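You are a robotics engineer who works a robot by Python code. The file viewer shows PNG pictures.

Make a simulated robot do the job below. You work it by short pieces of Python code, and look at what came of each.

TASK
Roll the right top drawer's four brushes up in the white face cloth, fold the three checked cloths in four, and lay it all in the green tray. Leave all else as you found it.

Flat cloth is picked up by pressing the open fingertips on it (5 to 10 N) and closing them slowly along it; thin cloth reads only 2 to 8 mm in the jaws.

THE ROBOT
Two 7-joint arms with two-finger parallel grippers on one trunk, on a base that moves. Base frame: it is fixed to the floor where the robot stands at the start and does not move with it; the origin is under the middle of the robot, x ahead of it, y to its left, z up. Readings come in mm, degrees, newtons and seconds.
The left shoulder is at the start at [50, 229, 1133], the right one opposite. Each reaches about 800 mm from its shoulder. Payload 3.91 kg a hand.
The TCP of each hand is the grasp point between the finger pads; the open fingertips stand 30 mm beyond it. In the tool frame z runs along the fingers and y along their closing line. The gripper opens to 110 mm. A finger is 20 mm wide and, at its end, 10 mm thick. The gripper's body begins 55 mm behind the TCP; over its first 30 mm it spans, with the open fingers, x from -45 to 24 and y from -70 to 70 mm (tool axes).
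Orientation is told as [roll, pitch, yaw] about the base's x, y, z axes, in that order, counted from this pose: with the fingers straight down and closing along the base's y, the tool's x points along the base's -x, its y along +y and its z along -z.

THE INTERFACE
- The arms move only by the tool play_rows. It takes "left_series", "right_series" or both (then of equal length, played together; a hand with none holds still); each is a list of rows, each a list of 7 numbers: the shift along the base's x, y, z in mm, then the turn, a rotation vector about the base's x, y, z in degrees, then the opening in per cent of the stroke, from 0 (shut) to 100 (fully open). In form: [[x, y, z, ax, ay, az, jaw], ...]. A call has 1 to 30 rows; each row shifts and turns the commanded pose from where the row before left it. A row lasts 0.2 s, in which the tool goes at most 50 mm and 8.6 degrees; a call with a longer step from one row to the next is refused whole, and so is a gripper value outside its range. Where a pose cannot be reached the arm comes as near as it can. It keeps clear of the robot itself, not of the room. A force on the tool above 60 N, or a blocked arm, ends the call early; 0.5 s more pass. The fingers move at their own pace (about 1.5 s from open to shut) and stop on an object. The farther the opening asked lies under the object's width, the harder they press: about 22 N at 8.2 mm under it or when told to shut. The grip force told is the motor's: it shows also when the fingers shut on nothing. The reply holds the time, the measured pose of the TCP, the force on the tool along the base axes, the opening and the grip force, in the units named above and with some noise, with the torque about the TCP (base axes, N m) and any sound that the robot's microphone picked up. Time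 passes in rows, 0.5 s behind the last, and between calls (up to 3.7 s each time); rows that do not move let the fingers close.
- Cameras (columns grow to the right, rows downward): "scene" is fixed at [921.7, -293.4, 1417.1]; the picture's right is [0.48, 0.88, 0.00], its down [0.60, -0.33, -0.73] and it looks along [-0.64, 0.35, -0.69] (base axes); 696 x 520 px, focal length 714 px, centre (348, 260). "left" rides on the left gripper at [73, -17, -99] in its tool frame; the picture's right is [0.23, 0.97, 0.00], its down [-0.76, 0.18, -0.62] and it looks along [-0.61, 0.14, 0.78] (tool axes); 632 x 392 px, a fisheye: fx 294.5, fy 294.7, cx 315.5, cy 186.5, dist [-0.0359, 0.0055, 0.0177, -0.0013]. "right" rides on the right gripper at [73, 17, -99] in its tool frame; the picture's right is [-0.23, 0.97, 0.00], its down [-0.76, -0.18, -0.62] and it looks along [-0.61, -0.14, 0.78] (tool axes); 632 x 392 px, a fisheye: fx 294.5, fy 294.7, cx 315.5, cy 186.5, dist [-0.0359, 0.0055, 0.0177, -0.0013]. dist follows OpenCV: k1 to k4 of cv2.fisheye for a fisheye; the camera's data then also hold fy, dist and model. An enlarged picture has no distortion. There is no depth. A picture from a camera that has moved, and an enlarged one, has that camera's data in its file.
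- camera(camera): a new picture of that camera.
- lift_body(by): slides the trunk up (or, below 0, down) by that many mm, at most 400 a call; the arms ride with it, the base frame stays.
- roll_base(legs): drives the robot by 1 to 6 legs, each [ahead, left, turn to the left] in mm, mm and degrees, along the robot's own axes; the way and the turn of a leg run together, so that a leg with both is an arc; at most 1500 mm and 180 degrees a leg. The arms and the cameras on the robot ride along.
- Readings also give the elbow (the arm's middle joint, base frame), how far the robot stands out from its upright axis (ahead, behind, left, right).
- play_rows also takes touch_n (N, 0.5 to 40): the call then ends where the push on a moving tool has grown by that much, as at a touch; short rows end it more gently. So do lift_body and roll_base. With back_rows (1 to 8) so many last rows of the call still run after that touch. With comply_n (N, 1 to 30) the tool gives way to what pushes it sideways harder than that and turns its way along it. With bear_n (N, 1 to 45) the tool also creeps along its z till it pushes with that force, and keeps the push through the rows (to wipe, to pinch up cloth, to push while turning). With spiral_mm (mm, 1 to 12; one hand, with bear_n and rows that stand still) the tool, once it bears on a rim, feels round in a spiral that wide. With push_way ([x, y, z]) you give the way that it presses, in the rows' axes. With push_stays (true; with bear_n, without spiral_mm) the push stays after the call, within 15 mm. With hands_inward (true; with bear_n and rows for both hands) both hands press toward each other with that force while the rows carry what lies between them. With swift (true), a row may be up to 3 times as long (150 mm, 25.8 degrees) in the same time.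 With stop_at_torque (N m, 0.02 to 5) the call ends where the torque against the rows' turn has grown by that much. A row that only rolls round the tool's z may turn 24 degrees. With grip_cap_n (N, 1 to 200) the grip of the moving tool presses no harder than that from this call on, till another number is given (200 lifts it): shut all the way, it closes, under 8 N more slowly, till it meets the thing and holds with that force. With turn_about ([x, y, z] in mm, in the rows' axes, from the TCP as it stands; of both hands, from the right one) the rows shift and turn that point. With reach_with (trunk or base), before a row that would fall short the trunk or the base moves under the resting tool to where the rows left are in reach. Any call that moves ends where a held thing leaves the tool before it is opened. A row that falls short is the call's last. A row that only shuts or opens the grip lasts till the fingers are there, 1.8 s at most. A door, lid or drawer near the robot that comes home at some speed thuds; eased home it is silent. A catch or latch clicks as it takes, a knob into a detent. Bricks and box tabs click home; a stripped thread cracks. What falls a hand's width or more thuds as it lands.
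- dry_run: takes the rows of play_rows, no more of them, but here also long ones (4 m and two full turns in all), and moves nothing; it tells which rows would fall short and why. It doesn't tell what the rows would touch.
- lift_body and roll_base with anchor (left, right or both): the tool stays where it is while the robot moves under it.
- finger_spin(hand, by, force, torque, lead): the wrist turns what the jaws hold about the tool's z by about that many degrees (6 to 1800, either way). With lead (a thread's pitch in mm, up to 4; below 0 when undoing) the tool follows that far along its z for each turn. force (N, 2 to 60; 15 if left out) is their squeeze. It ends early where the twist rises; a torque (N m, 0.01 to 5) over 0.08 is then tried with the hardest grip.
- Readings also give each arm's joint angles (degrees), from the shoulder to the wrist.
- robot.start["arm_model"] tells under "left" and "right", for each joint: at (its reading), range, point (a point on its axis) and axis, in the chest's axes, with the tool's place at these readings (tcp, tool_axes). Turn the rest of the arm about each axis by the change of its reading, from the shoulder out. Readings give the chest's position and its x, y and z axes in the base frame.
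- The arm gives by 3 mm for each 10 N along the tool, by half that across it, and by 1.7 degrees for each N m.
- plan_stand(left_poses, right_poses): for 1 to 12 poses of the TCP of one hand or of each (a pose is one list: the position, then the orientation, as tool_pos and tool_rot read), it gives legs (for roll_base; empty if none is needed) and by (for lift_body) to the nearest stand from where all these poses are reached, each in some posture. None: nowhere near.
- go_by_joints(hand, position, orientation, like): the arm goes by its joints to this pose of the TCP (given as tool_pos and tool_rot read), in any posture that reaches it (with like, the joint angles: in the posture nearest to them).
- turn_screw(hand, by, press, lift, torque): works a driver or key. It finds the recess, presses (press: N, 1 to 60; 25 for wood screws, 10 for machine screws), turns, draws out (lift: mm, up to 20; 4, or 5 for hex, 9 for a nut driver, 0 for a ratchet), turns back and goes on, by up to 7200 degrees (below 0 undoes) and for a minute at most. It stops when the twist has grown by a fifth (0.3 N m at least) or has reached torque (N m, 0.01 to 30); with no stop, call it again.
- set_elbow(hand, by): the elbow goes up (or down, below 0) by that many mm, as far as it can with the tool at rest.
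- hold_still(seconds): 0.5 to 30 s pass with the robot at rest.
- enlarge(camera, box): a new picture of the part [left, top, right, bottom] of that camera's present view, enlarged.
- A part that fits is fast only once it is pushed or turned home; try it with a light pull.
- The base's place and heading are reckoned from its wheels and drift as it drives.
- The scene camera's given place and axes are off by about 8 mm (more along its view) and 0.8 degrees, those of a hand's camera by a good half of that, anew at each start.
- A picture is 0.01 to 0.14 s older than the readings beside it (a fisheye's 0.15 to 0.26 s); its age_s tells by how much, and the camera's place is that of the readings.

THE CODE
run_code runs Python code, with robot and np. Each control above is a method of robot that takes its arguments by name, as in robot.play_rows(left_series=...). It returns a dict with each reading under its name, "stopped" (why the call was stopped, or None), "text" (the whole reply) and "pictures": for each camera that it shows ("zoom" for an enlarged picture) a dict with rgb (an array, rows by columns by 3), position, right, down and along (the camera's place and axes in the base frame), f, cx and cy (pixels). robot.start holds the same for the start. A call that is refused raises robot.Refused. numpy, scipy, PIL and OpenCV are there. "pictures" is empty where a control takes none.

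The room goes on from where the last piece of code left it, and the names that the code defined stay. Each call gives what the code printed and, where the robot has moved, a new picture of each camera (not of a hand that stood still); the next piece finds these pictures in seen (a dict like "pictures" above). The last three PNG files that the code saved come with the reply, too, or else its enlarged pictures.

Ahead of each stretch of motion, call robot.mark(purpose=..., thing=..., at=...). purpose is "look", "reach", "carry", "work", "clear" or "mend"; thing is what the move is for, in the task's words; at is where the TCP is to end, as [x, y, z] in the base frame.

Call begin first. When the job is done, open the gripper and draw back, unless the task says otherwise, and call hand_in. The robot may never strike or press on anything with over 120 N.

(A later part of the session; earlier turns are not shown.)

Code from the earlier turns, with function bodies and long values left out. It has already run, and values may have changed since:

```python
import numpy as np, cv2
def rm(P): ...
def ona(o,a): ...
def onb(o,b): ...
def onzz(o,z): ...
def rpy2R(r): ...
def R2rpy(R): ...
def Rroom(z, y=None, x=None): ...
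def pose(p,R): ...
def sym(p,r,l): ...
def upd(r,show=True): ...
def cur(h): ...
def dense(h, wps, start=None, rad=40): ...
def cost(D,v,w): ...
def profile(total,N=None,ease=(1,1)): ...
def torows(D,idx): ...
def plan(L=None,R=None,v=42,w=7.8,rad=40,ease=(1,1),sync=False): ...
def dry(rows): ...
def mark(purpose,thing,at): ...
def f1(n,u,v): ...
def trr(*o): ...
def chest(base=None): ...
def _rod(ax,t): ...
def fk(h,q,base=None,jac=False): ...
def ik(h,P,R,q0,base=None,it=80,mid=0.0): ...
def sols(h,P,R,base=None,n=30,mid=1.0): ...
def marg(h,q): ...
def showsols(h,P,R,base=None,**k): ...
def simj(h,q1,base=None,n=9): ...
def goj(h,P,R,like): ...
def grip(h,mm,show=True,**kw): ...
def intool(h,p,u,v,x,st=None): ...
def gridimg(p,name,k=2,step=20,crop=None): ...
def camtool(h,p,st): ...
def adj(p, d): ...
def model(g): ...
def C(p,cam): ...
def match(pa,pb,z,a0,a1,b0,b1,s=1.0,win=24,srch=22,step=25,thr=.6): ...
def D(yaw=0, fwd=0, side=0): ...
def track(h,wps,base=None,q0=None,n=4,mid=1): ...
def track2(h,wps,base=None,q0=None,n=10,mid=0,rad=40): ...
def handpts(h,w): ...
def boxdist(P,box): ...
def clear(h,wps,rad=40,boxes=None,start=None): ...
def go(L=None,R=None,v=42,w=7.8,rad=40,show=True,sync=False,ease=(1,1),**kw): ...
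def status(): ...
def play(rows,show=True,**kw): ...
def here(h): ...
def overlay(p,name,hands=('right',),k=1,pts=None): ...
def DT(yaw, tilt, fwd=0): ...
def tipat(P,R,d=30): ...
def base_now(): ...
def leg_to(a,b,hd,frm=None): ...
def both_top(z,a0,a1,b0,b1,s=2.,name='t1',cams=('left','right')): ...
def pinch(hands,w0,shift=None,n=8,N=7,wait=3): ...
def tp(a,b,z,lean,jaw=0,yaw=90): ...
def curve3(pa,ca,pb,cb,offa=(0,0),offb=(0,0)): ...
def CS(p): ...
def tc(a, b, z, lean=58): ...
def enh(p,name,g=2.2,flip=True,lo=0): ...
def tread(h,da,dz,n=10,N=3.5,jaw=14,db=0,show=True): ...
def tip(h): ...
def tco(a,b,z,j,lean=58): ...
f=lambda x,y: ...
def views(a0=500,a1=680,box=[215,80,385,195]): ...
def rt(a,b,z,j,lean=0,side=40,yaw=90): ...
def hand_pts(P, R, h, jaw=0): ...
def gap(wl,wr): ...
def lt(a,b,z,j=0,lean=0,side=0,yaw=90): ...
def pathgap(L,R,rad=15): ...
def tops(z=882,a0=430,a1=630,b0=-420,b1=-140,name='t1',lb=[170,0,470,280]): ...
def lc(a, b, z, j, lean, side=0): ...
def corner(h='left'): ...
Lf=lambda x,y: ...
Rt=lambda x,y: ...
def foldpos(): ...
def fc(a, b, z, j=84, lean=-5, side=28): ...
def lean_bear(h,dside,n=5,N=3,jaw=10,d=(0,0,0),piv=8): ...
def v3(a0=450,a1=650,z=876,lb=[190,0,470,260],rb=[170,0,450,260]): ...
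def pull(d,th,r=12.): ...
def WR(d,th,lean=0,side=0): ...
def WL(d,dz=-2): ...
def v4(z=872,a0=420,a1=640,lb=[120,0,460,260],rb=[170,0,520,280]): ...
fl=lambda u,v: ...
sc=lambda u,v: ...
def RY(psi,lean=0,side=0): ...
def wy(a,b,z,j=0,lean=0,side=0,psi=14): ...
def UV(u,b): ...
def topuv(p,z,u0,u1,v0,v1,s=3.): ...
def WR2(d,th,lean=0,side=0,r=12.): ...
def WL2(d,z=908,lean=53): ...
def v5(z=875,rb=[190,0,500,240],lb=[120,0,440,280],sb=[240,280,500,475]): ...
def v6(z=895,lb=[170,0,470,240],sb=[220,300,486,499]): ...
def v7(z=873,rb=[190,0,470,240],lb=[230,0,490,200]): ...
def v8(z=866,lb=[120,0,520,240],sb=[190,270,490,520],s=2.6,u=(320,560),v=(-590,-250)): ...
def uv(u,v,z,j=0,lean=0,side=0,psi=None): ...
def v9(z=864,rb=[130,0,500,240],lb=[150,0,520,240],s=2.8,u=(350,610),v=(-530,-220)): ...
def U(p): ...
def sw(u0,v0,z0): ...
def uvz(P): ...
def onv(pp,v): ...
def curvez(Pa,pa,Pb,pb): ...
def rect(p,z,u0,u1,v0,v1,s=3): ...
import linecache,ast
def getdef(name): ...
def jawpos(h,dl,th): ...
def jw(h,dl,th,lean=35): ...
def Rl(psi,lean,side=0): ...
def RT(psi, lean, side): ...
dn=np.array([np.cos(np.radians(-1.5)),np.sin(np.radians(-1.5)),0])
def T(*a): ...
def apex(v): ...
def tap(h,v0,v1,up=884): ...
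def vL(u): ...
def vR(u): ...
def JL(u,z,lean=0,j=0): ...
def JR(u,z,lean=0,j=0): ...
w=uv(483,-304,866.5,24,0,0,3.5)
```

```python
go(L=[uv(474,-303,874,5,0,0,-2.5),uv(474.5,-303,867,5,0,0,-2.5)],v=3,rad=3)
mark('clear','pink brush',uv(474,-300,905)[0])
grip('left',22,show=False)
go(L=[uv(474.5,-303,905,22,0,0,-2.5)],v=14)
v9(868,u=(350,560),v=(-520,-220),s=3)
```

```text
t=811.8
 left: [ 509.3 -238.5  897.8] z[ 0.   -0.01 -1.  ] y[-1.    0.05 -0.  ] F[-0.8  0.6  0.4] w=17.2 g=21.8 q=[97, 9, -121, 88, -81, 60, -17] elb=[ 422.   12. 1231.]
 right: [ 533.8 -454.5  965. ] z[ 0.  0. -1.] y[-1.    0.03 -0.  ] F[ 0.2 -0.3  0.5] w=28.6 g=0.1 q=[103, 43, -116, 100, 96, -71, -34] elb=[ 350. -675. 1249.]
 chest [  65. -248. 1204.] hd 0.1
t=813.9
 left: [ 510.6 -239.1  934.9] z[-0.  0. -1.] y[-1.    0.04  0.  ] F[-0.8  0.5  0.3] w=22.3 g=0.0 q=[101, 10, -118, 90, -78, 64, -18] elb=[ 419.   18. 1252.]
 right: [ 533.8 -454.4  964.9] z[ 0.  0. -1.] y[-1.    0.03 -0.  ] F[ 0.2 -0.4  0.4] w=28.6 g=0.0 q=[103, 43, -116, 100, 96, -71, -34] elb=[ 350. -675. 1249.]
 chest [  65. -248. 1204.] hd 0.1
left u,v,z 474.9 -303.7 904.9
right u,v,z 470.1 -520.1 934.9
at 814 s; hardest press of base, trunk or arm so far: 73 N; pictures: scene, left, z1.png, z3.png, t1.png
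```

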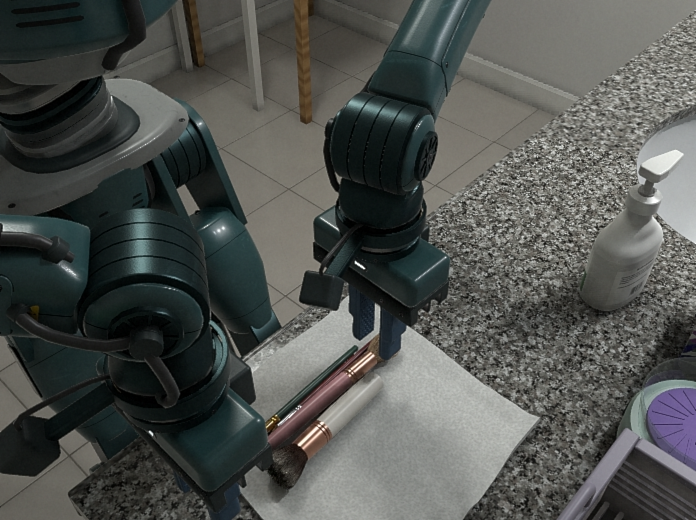

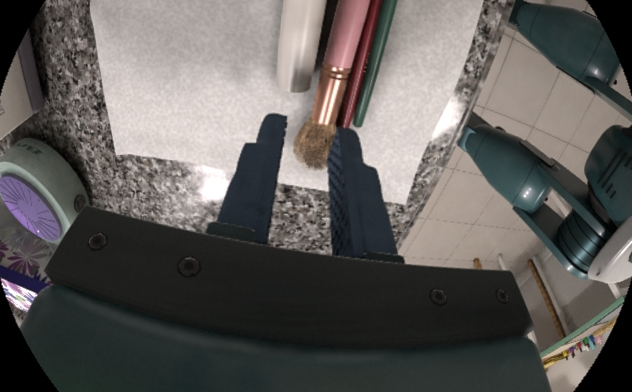

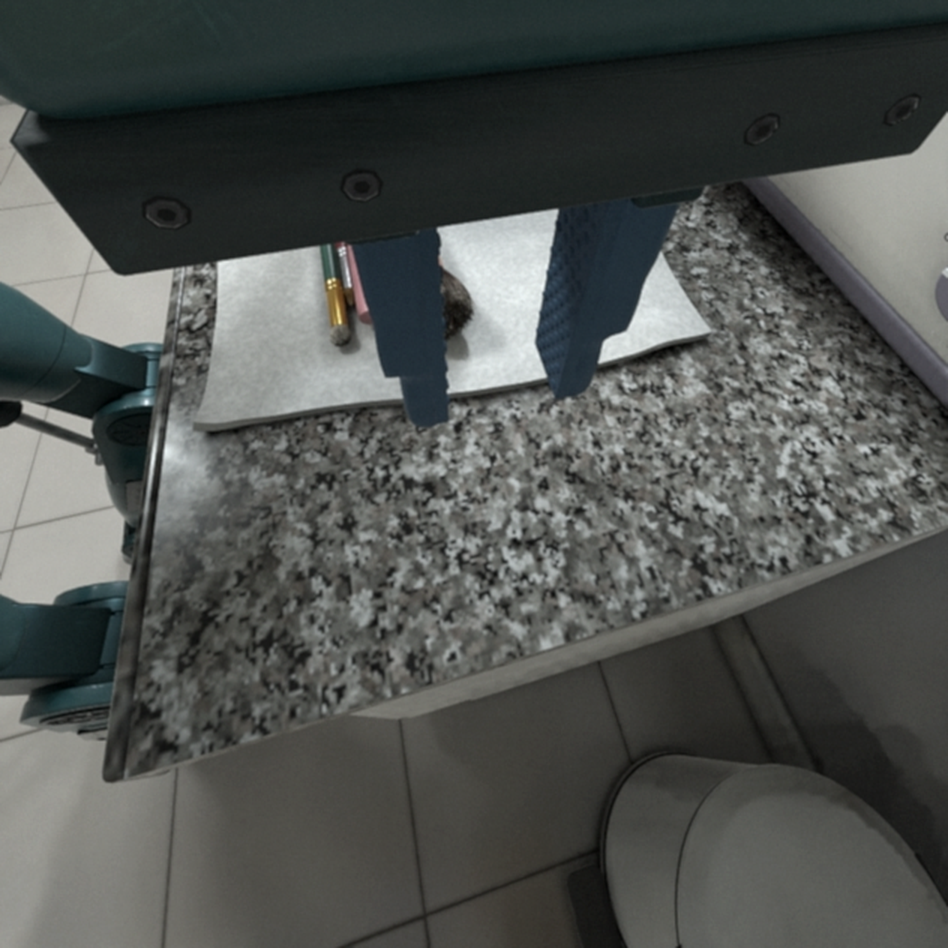

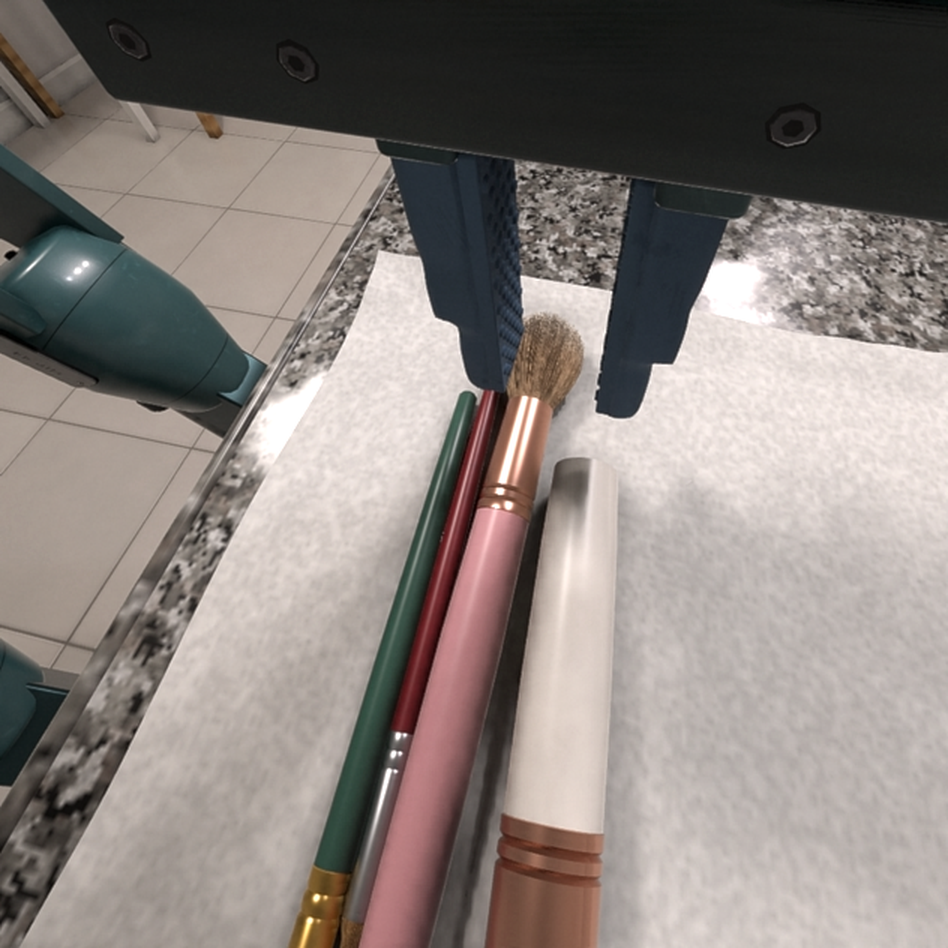

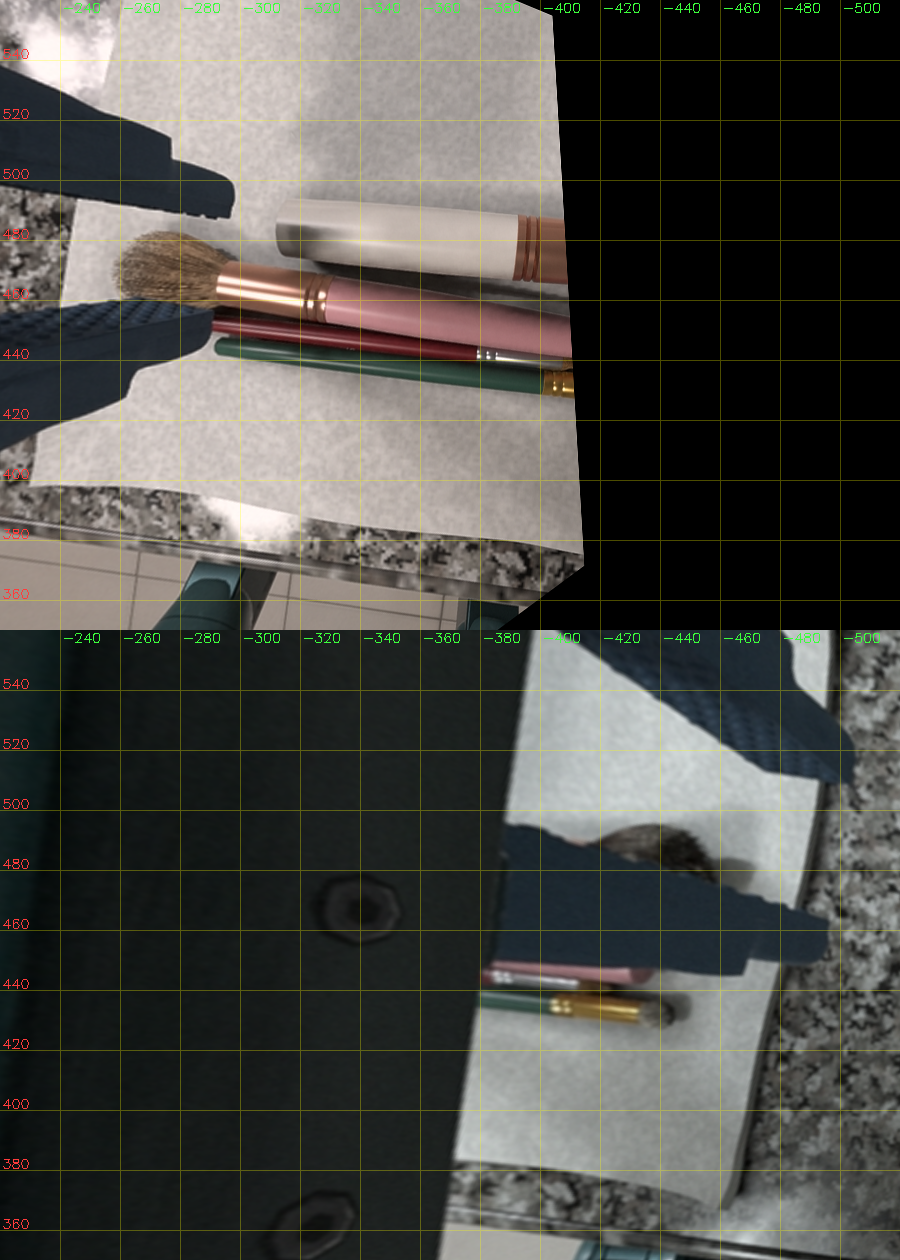

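```python
ks=[k for k in linecache.cache if not k.endswith('.py') or 'site-packages' not in k and 'lib/python' not in k]
print(len(ks),ks[-3:])
import re
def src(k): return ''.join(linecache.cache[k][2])
sel=[k for k in ks if re.search(r'\d+',k)]
sel.sort(key=lambda k:int(re.findall(r'\d+',k)[-1]))
out=[]
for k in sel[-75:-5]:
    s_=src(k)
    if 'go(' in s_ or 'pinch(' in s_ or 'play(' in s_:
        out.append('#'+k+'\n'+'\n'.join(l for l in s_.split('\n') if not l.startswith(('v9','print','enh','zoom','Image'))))
txt='\n'.join(out); print(len(txt)); print(txt[-15000:])
```

```text
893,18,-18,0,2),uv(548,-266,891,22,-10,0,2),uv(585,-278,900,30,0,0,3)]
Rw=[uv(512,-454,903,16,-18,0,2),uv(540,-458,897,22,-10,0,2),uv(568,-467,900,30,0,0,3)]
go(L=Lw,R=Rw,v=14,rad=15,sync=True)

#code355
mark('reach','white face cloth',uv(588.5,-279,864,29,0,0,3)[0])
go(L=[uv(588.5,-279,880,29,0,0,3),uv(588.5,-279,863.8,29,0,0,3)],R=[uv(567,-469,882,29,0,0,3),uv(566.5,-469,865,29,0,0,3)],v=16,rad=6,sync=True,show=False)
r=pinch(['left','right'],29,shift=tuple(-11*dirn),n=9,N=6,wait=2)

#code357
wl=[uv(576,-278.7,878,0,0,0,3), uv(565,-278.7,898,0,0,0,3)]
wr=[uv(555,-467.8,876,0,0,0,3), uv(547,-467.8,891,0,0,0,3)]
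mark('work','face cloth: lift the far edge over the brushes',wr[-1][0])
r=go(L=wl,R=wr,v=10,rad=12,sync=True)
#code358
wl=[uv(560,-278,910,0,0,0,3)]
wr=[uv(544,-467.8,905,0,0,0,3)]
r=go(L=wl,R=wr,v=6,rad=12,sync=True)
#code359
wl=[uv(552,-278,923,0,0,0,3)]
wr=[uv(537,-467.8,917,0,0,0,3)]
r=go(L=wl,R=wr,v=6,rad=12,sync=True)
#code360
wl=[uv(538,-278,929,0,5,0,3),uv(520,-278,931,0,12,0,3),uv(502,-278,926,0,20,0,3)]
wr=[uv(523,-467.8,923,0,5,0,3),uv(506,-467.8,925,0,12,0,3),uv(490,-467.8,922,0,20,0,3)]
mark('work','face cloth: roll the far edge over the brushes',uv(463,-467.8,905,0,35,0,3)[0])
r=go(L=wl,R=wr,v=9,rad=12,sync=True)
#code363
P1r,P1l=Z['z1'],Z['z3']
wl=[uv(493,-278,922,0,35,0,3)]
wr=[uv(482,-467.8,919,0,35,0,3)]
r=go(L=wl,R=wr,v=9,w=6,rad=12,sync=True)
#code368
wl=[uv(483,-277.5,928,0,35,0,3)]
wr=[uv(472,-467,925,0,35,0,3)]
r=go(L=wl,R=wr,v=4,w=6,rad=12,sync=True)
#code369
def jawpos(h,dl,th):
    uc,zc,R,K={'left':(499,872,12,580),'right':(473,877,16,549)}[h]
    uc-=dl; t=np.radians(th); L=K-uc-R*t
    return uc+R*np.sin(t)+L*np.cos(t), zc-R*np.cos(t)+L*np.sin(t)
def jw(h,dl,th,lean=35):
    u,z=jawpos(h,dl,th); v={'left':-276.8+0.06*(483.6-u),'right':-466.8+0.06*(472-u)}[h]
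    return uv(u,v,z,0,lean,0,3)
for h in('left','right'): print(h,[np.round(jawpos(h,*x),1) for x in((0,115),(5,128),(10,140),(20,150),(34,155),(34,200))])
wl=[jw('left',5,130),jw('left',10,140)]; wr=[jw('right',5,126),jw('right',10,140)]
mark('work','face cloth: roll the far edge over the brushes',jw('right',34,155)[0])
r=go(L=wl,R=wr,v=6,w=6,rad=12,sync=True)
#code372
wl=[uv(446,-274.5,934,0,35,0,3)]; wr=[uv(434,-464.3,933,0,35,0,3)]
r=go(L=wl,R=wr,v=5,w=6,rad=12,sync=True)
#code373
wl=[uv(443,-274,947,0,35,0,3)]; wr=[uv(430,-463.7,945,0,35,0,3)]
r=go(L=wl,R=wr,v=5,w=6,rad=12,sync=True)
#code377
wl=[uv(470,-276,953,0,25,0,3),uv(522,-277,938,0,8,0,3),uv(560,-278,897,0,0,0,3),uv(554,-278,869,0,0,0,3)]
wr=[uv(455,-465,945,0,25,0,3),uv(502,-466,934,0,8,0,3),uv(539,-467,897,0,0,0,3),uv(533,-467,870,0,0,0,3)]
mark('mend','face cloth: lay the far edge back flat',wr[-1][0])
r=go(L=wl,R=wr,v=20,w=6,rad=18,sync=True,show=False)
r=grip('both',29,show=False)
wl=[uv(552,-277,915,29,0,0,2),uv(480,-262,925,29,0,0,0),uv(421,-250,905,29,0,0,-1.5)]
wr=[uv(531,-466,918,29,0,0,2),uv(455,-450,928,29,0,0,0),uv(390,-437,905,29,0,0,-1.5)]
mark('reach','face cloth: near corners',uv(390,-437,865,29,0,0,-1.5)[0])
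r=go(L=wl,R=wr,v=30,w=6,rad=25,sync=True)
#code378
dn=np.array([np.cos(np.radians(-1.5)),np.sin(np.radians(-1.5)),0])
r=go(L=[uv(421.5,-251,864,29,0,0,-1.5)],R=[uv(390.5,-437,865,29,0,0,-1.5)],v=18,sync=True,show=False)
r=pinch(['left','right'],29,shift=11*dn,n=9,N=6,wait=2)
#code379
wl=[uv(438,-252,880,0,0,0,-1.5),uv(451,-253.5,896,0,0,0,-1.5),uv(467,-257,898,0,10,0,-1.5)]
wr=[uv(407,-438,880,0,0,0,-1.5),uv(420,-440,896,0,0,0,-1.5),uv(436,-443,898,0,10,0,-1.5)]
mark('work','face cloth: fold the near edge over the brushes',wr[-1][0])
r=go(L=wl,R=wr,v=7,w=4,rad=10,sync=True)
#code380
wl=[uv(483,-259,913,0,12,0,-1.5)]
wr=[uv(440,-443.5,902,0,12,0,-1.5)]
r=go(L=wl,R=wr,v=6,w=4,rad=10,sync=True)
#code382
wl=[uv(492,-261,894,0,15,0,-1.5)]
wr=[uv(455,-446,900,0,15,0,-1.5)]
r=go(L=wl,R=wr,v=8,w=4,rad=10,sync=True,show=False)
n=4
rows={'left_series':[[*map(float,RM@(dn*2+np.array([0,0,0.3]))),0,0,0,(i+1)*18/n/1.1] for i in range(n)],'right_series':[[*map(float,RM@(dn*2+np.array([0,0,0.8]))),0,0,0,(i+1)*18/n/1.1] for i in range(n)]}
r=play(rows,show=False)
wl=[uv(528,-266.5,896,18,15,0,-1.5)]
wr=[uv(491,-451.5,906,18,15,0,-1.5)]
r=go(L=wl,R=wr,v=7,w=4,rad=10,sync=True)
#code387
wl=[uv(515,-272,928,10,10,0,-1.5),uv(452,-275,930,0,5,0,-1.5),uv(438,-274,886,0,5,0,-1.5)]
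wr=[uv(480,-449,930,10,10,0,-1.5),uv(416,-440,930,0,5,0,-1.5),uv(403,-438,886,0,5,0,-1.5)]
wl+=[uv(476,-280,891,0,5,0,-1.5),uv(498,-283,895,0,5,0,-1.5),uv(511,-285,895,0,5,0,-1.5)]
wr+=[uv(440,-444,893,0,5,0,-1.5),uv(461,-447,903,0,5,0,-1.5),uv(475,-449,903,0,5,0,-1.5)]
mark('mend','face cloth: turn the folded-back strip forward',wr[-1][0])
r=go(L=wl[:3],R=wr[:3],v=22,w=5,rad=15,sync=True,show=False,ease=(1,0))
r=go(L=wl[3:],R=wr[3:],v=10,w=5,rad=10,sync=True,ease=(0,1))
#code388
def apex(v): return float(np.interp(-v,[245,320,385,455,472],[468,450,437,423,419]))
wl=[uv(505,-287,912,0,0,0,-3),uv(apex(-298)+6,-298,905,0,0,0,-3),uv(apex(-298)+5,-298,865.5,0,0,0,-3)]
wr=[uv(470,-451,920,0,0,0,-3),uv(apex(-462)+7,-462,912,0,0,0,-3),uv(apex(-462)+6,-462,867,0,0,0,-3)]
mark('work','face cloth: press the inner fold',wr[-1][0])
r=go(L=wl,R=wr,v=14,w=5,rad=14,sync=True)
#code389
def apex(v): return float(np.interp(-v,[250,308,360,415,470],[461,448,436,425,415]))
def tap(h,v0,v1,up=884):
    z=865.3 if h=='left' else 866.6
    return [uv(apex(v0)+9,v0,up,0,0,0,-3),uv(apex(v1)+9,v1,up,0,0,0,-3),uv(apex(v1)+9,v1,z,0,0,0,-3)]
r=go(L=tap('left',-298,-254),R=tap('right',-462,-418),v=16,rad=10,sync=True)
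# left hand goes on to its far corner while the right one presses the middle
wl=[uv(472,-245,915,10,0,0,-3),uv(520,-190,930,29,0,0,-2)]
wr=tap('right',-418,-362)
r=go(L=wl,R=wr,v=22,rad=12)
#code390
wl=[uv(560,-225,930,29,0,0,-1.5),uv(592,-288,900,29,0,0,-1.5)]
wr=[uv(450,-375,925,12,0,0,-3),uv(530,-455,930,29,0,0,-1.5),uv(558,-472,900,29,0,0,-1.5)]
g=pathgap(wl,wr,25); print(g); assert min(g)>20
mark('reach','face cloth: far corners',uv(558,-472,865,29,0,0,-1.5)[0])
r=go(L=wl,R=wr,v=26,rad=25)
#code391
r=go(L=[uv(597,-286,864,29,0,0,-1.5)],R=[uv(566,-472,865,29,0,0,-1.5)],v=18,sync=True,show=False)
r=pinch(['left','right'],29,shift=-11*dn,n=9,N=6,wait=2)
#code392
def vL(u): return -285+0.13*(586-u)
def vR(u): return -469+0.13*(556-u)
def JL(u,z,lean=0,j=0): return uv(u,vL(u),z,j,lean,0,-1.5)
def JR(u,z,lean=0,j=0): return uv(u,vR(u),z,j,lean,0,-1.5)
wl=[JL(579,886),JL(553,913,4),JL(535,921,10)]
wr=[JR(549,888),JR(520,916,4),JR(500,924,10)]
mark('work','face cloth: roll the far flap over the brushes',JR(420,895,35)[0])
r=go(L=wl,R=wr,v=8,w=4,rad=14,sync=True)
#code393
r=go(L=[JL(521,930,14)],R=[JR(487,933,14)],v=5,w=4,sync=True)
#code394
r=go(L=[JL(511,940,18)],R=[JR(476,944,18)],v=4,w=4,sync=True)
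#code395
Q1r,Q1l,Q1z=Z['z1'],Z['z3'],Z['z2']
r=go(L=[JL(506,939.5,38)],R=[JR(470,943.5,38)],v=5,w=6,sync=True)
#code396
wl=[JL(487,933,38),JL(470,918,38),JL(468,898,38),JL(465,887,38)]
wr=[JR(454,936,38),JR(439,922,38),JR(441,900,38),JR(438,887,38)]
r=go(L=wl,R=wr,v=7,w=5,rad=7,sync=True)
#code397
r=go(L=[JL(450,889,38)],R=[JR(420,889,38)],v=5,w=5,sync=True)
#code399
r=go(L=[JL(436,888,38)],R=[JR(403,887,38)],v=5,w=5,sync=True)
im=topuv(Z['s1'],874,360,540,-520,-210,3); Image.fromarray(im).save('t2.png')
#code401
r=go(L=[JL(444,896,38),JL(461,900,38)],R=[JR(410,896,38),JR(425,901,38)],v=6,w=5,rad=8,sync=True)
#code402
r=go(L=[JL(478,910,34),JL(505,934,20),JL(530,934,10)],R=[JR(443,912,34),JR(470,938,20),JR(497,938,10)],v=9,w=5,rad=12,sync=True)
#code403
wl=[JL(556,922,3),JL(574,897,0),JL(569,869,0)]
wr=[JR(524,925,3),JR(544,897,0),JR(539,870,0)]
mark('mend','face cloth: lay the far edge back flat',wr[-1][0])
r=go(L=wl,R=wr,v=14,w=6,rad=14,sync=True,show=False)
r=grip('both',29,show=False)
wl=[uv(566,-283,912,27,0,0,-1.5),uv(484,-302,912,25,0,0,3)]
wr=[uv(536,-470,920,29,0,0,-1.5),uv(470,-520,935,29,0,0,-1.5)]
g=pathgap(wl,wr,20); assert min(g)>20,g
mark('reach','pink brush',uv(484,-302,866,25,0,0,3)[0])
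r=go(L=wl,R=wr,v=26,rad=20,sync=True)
at 814 s; hardest press of base, trunk or arm so far: 73 N; pictures: none, as the robot has not moved
```

```python
wl=[uv(426,-256,903,29,0,0,-1.5),uv(421.5,-253,864,29,0,0,-1.5)]
wr=[uv(398,-445,915,29,0,0,-1.5),uv(392,-438,865,29,0,0,-1.5)]
g=pathgap(wl,wr,18); print(np.round(g)); assert min(g)>20
mark('reach','face cloth: near corners',wr[-1][0])
r=go(L=wl,R=wr,v=24,rad=18,show=False)
r=pinch(['left','right'],29,shift=11*dn,n=9,N=6,wait=2)
v9(866,u=(350,560),v=(-520,-220),s=3)
```

```text
[71. 69. 67. 65. 62. 60. 57. 55. 53. 50. 48. 47. 47. 47. 46. 46. 46. 46. 45. 45. 44.]
t=818.8
 left: [ 460.9 -196.5  892.1] z[ 0.    0.01 -1.  ] y[-1.    0.03 -0.  ] F[-2.8  0.5  7.7] w=5.1 g=4.7 q=[100, 16, -125, 104, -87, 57, -8] elb=[ 415.   50. 1245.]
 right: [ 456.3 -382.4  892.2] z[ 0. -0. -1.] y[-1.    0.02 -0.  ] F[-1.1 -0.4  5.2] w=4.1 g=21.8 q=[96, 35, -120, 112, 84, -64, -11] elb=[ 380. -638. 1218.]
 chest [  64. -248. 1203.] hd 0.1
left u,v,z 431.4 -254.9 862.1
right u,v,z 402.6 -438.8 862.2
at 819 s; hardest press of base, trunk or arm so far: 73 N; pictures: scene, right, left, z1.png, z3.png, t1.png
```

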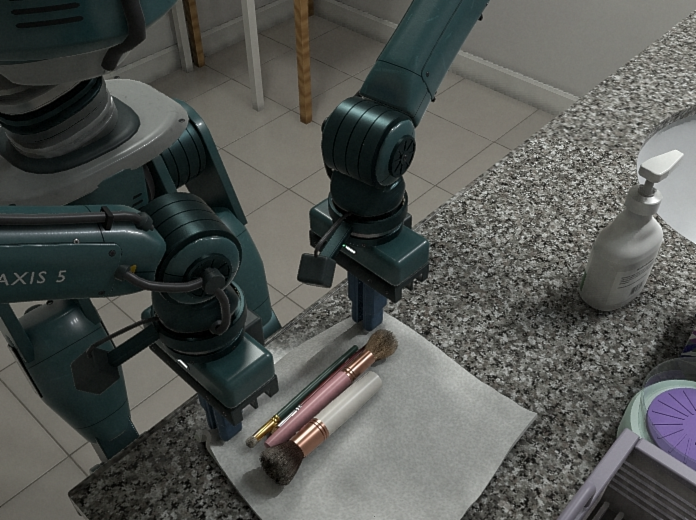

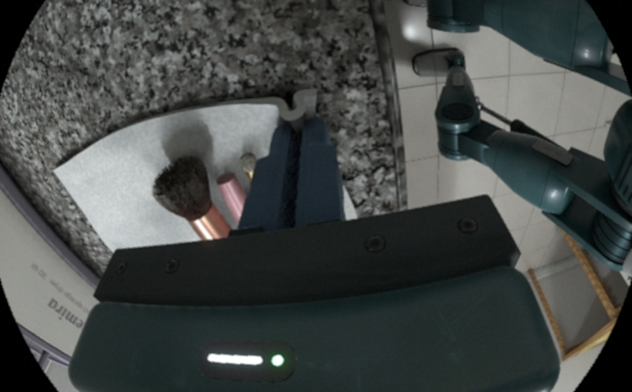

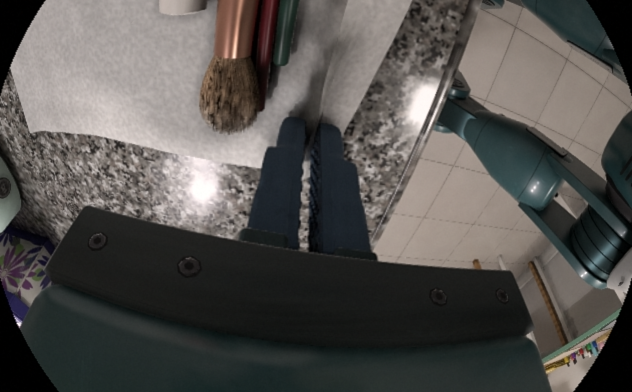

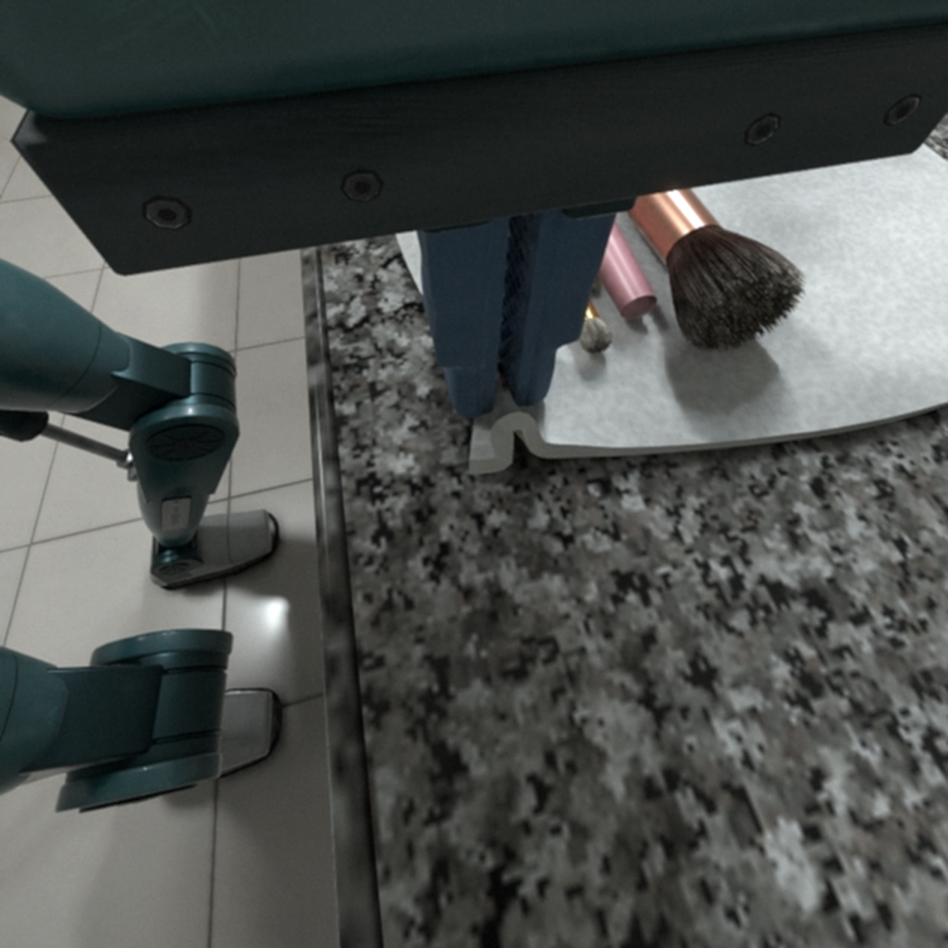

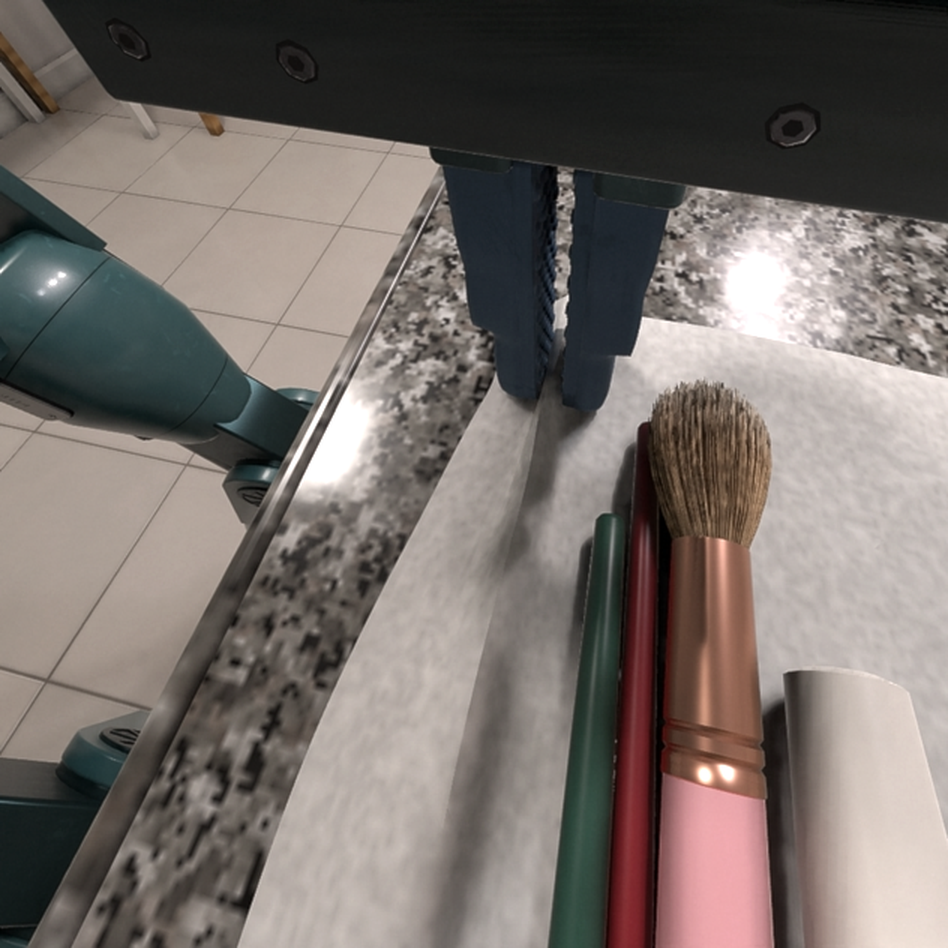

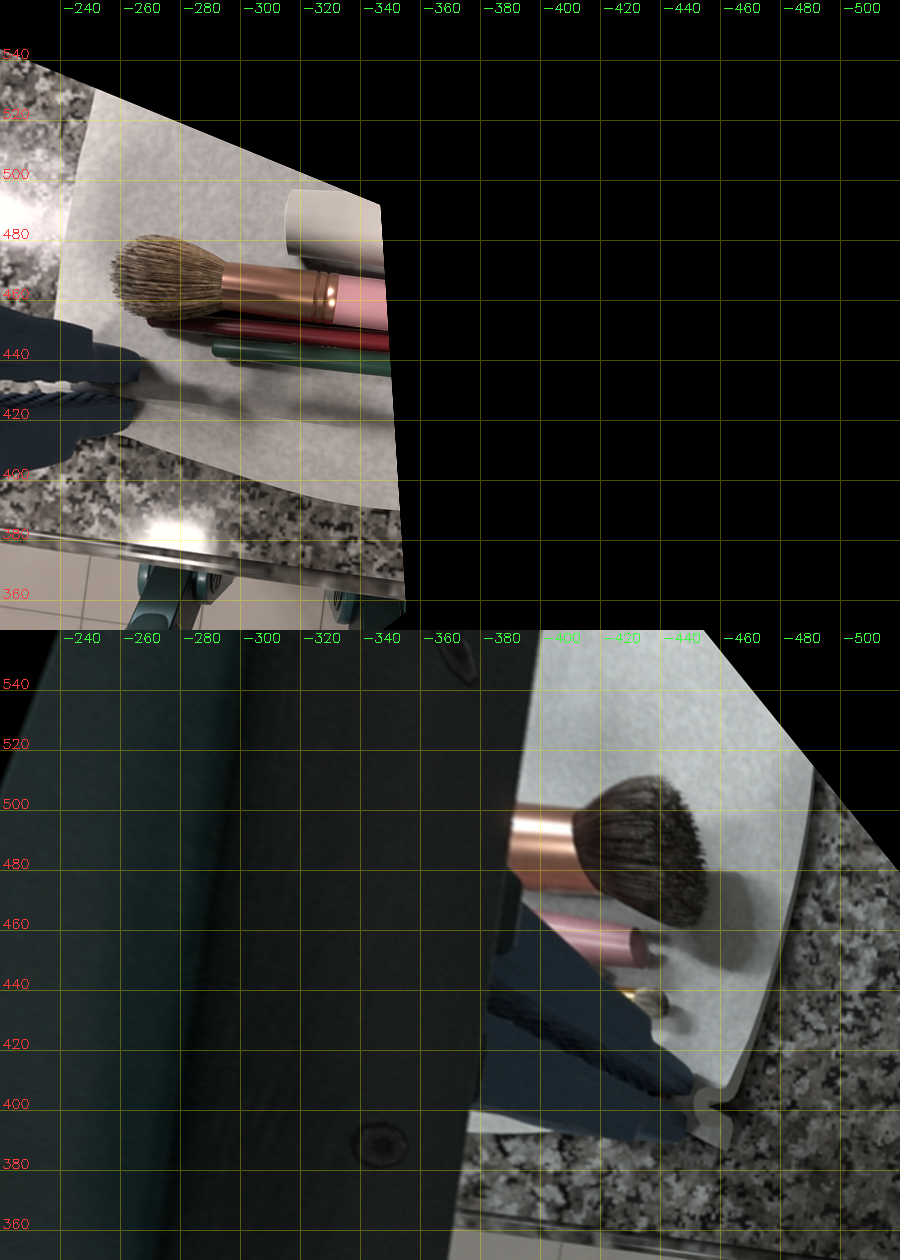

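```python
E0={'left':np.array([396,-249.3]),'right':np.array([367,-433.2])}
e9=np.array([np.cos(np.radians(-9)),np.sin(np.radians(-9))])
def XP(h,x,z,j=0,lean=0,dv=0,side=0):
    p=E0[h]+x*e9+dv*np.array([-e9[1],e9[0]]); return uv(p[0],p[1],z,j,lean,side,-1.5)
wl=[XP('left',41,877),XP('left',54,889,0,4),XP('left',68,890,0,8)]
wr=[XP('right',42,877),XP('right',55,889,0,4),XP('right',68,890,0,8)]
mark('work','face cloth: fold the near edge over the brushes',XP('right',82,888,0,10)[0])
r=go(L=wl,R=wr,v=5,w=4,rad=10,sync=True)
v9(872,u=(380,560),v=(-520,-220),s=3)
```

```text
t=821.3
 left: [ 489.9 -196.4  917.5] z[ 0.14 -0.01 -0.99] y[-0.99  0.02 -0.14] F[-0.8  0.3  0.2] w=4.9 g=4.3 q=[104, 16, -125, 105, -93, 56, -4] elb=[ 411.   54. 1265.]
 right: [ 484.6 -383.7  917.5] z[ 0.13 -0.01 -0.99] y[-0.99  0.02 -0.13] F[ 0.2 -0.2  0.4] w=3.9 g=21.9 q=[98, 36, -119, 113, 79, -64, -8] elb=[ 377. -643. 1232.]
 chest [  65. -248. 1202.] hd 0.1
left u,v,z 464.2 -259.4 887.8
right u,v,z 434.3 -444.4 887.8
at 821 s; hardest press of base, trunk or arm so far: 73 N; pictures: scene, right, left, z1.png, z3.png, t1.png
```

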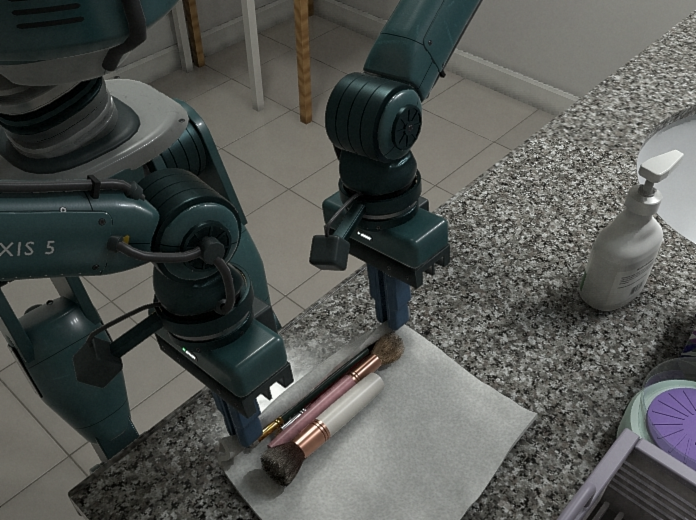

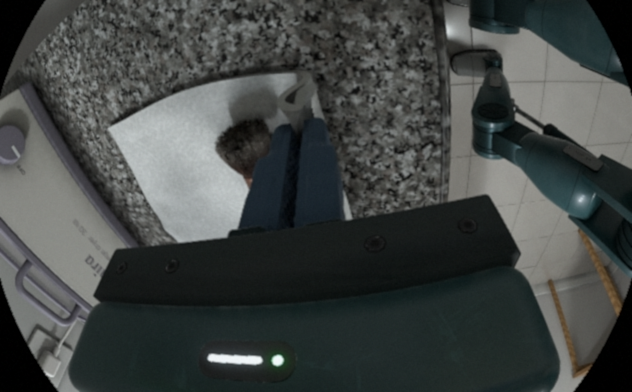

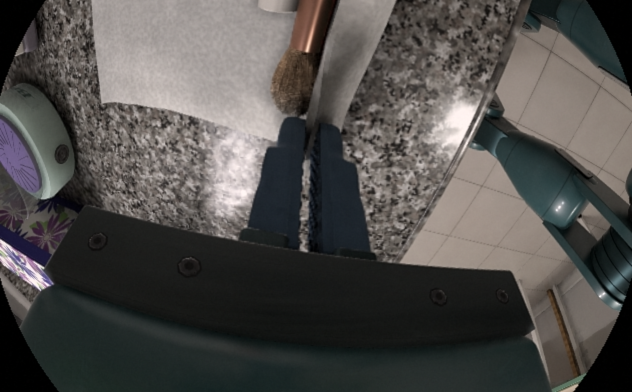

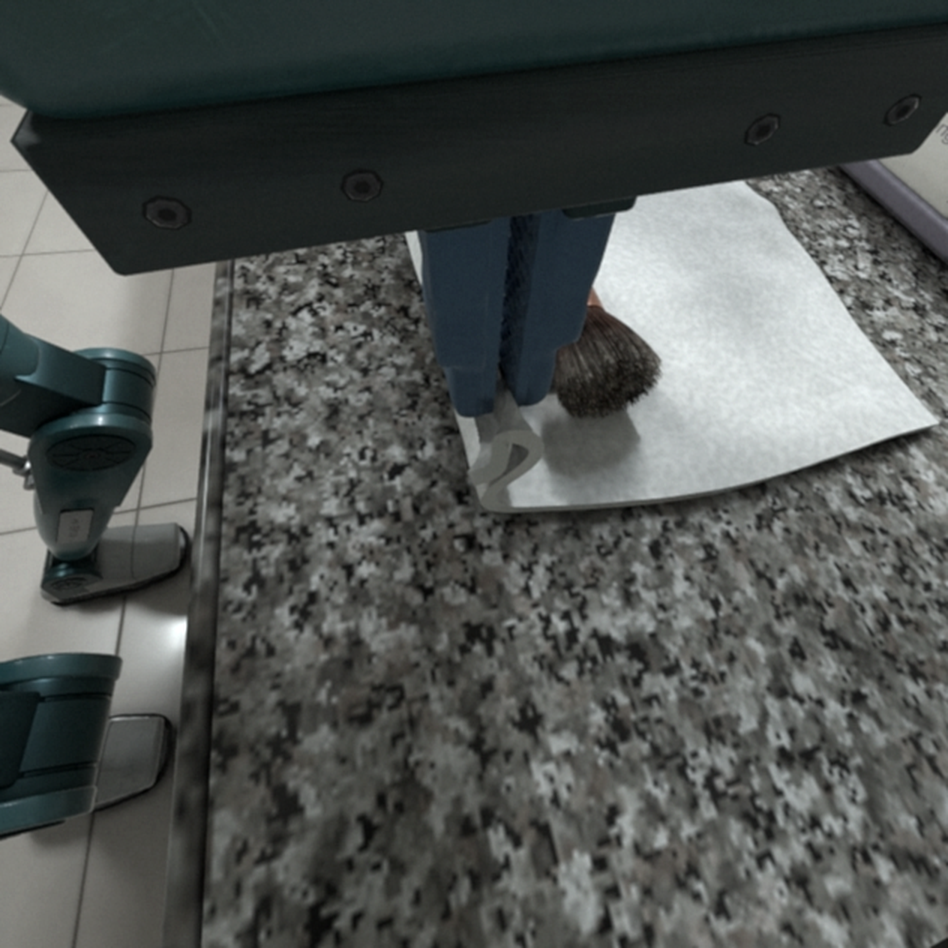

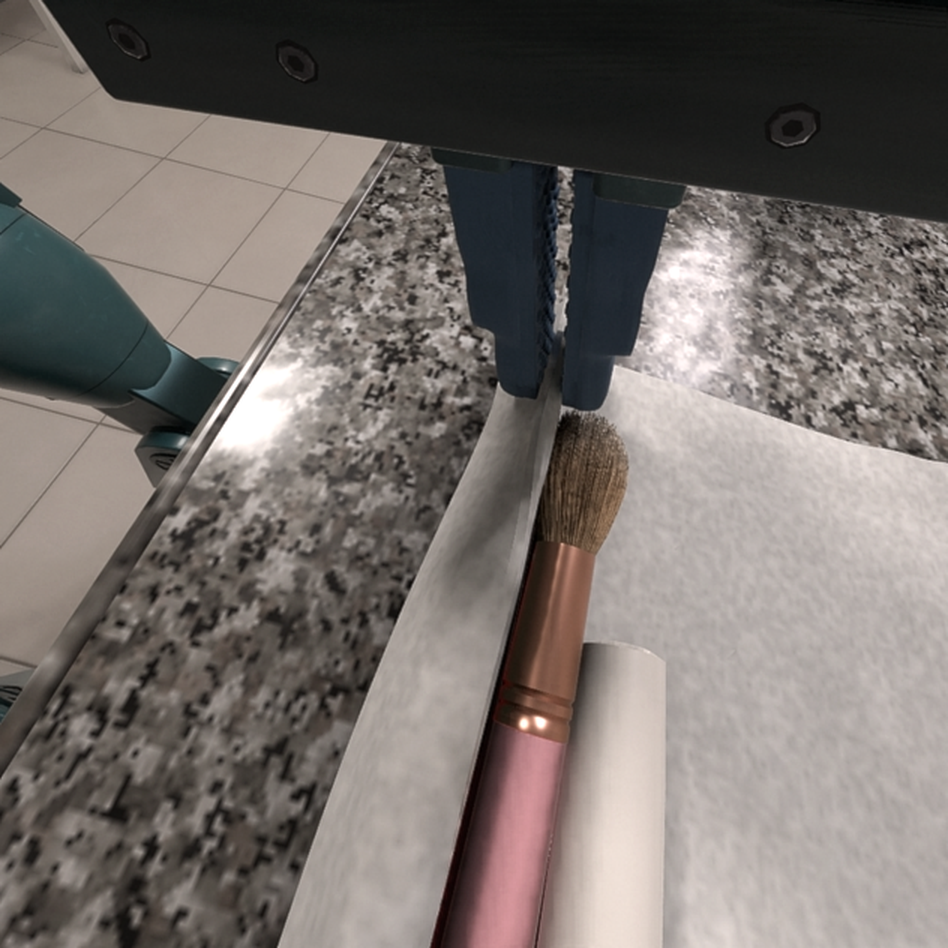

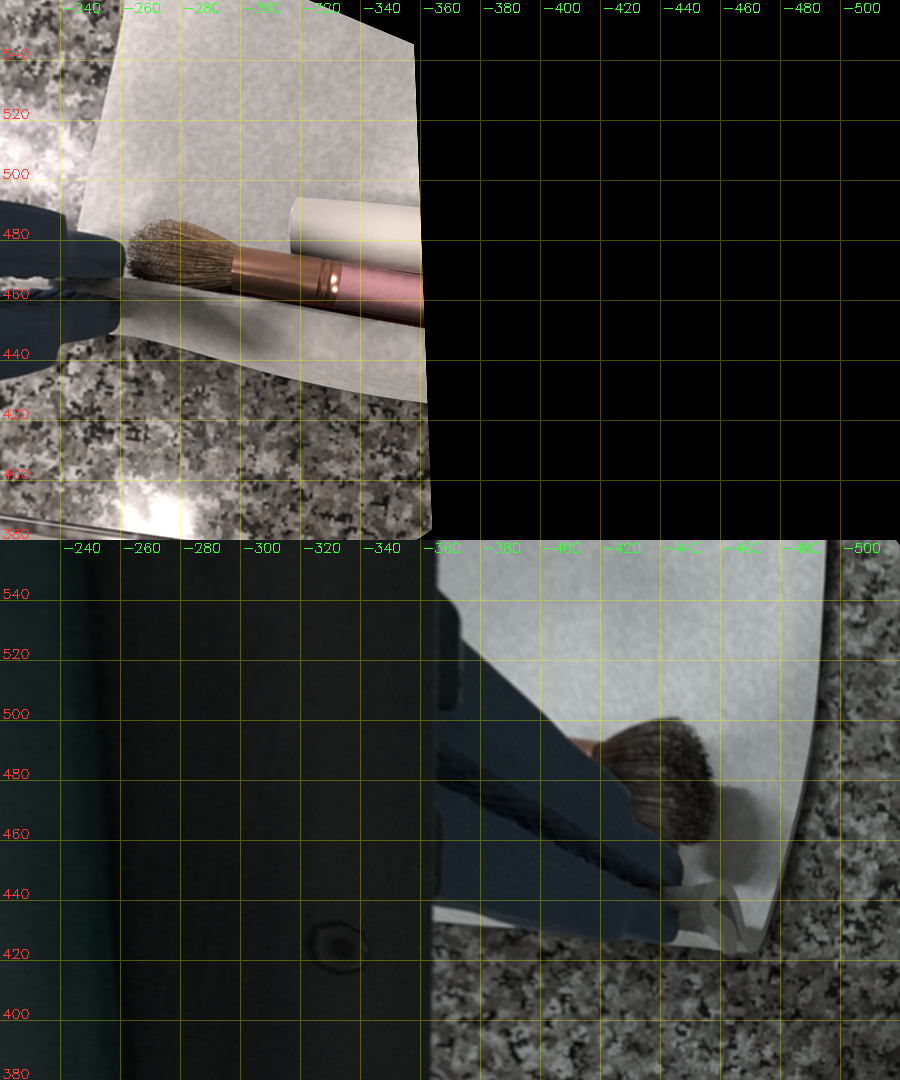

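```python
wl=[XP('left',90,888,0,14)]
wr=[XP('right',82,897,0,14)]
r=go(L=wl,R=wr,v=5,w=4,sync=True)
v9(872,u=(380,560),v=(-520,-220),s=3)
```

```text
t=822.8
 left: [ 508.1 -197.3  917.1] z[ 0.24 -0.01 -0.97] y[-0.97  0.02 -0.24] F[-1.   0.4  0.5] w=4.9 g=3.9 q=[105, 16, -126, 105, -100, 55, 1] elb=[ 410.   50. 1267.]
 right: [ 495.7 -383.1  926.2] z[ 0.24 -0.01 -0.97] y[-0.97  0.02 -0.24] F[ 0.3 -0.2  0.2] w=3.7 g=21.9 q=[101, 36, -120, 116, 72, -63, -3] elb=[ 375. -643. 1240.]
 chest [  65. -248. 1202.] hd 0.1
left u,v,z 485.1 -263.1 888.0
right u,v,z 448.6 -445.7 897.1
at 824 s; hardest press of base, trunk or arm so far: 73 N; pictures: scene, right, left, z1.png, z3.png, t1.png
```

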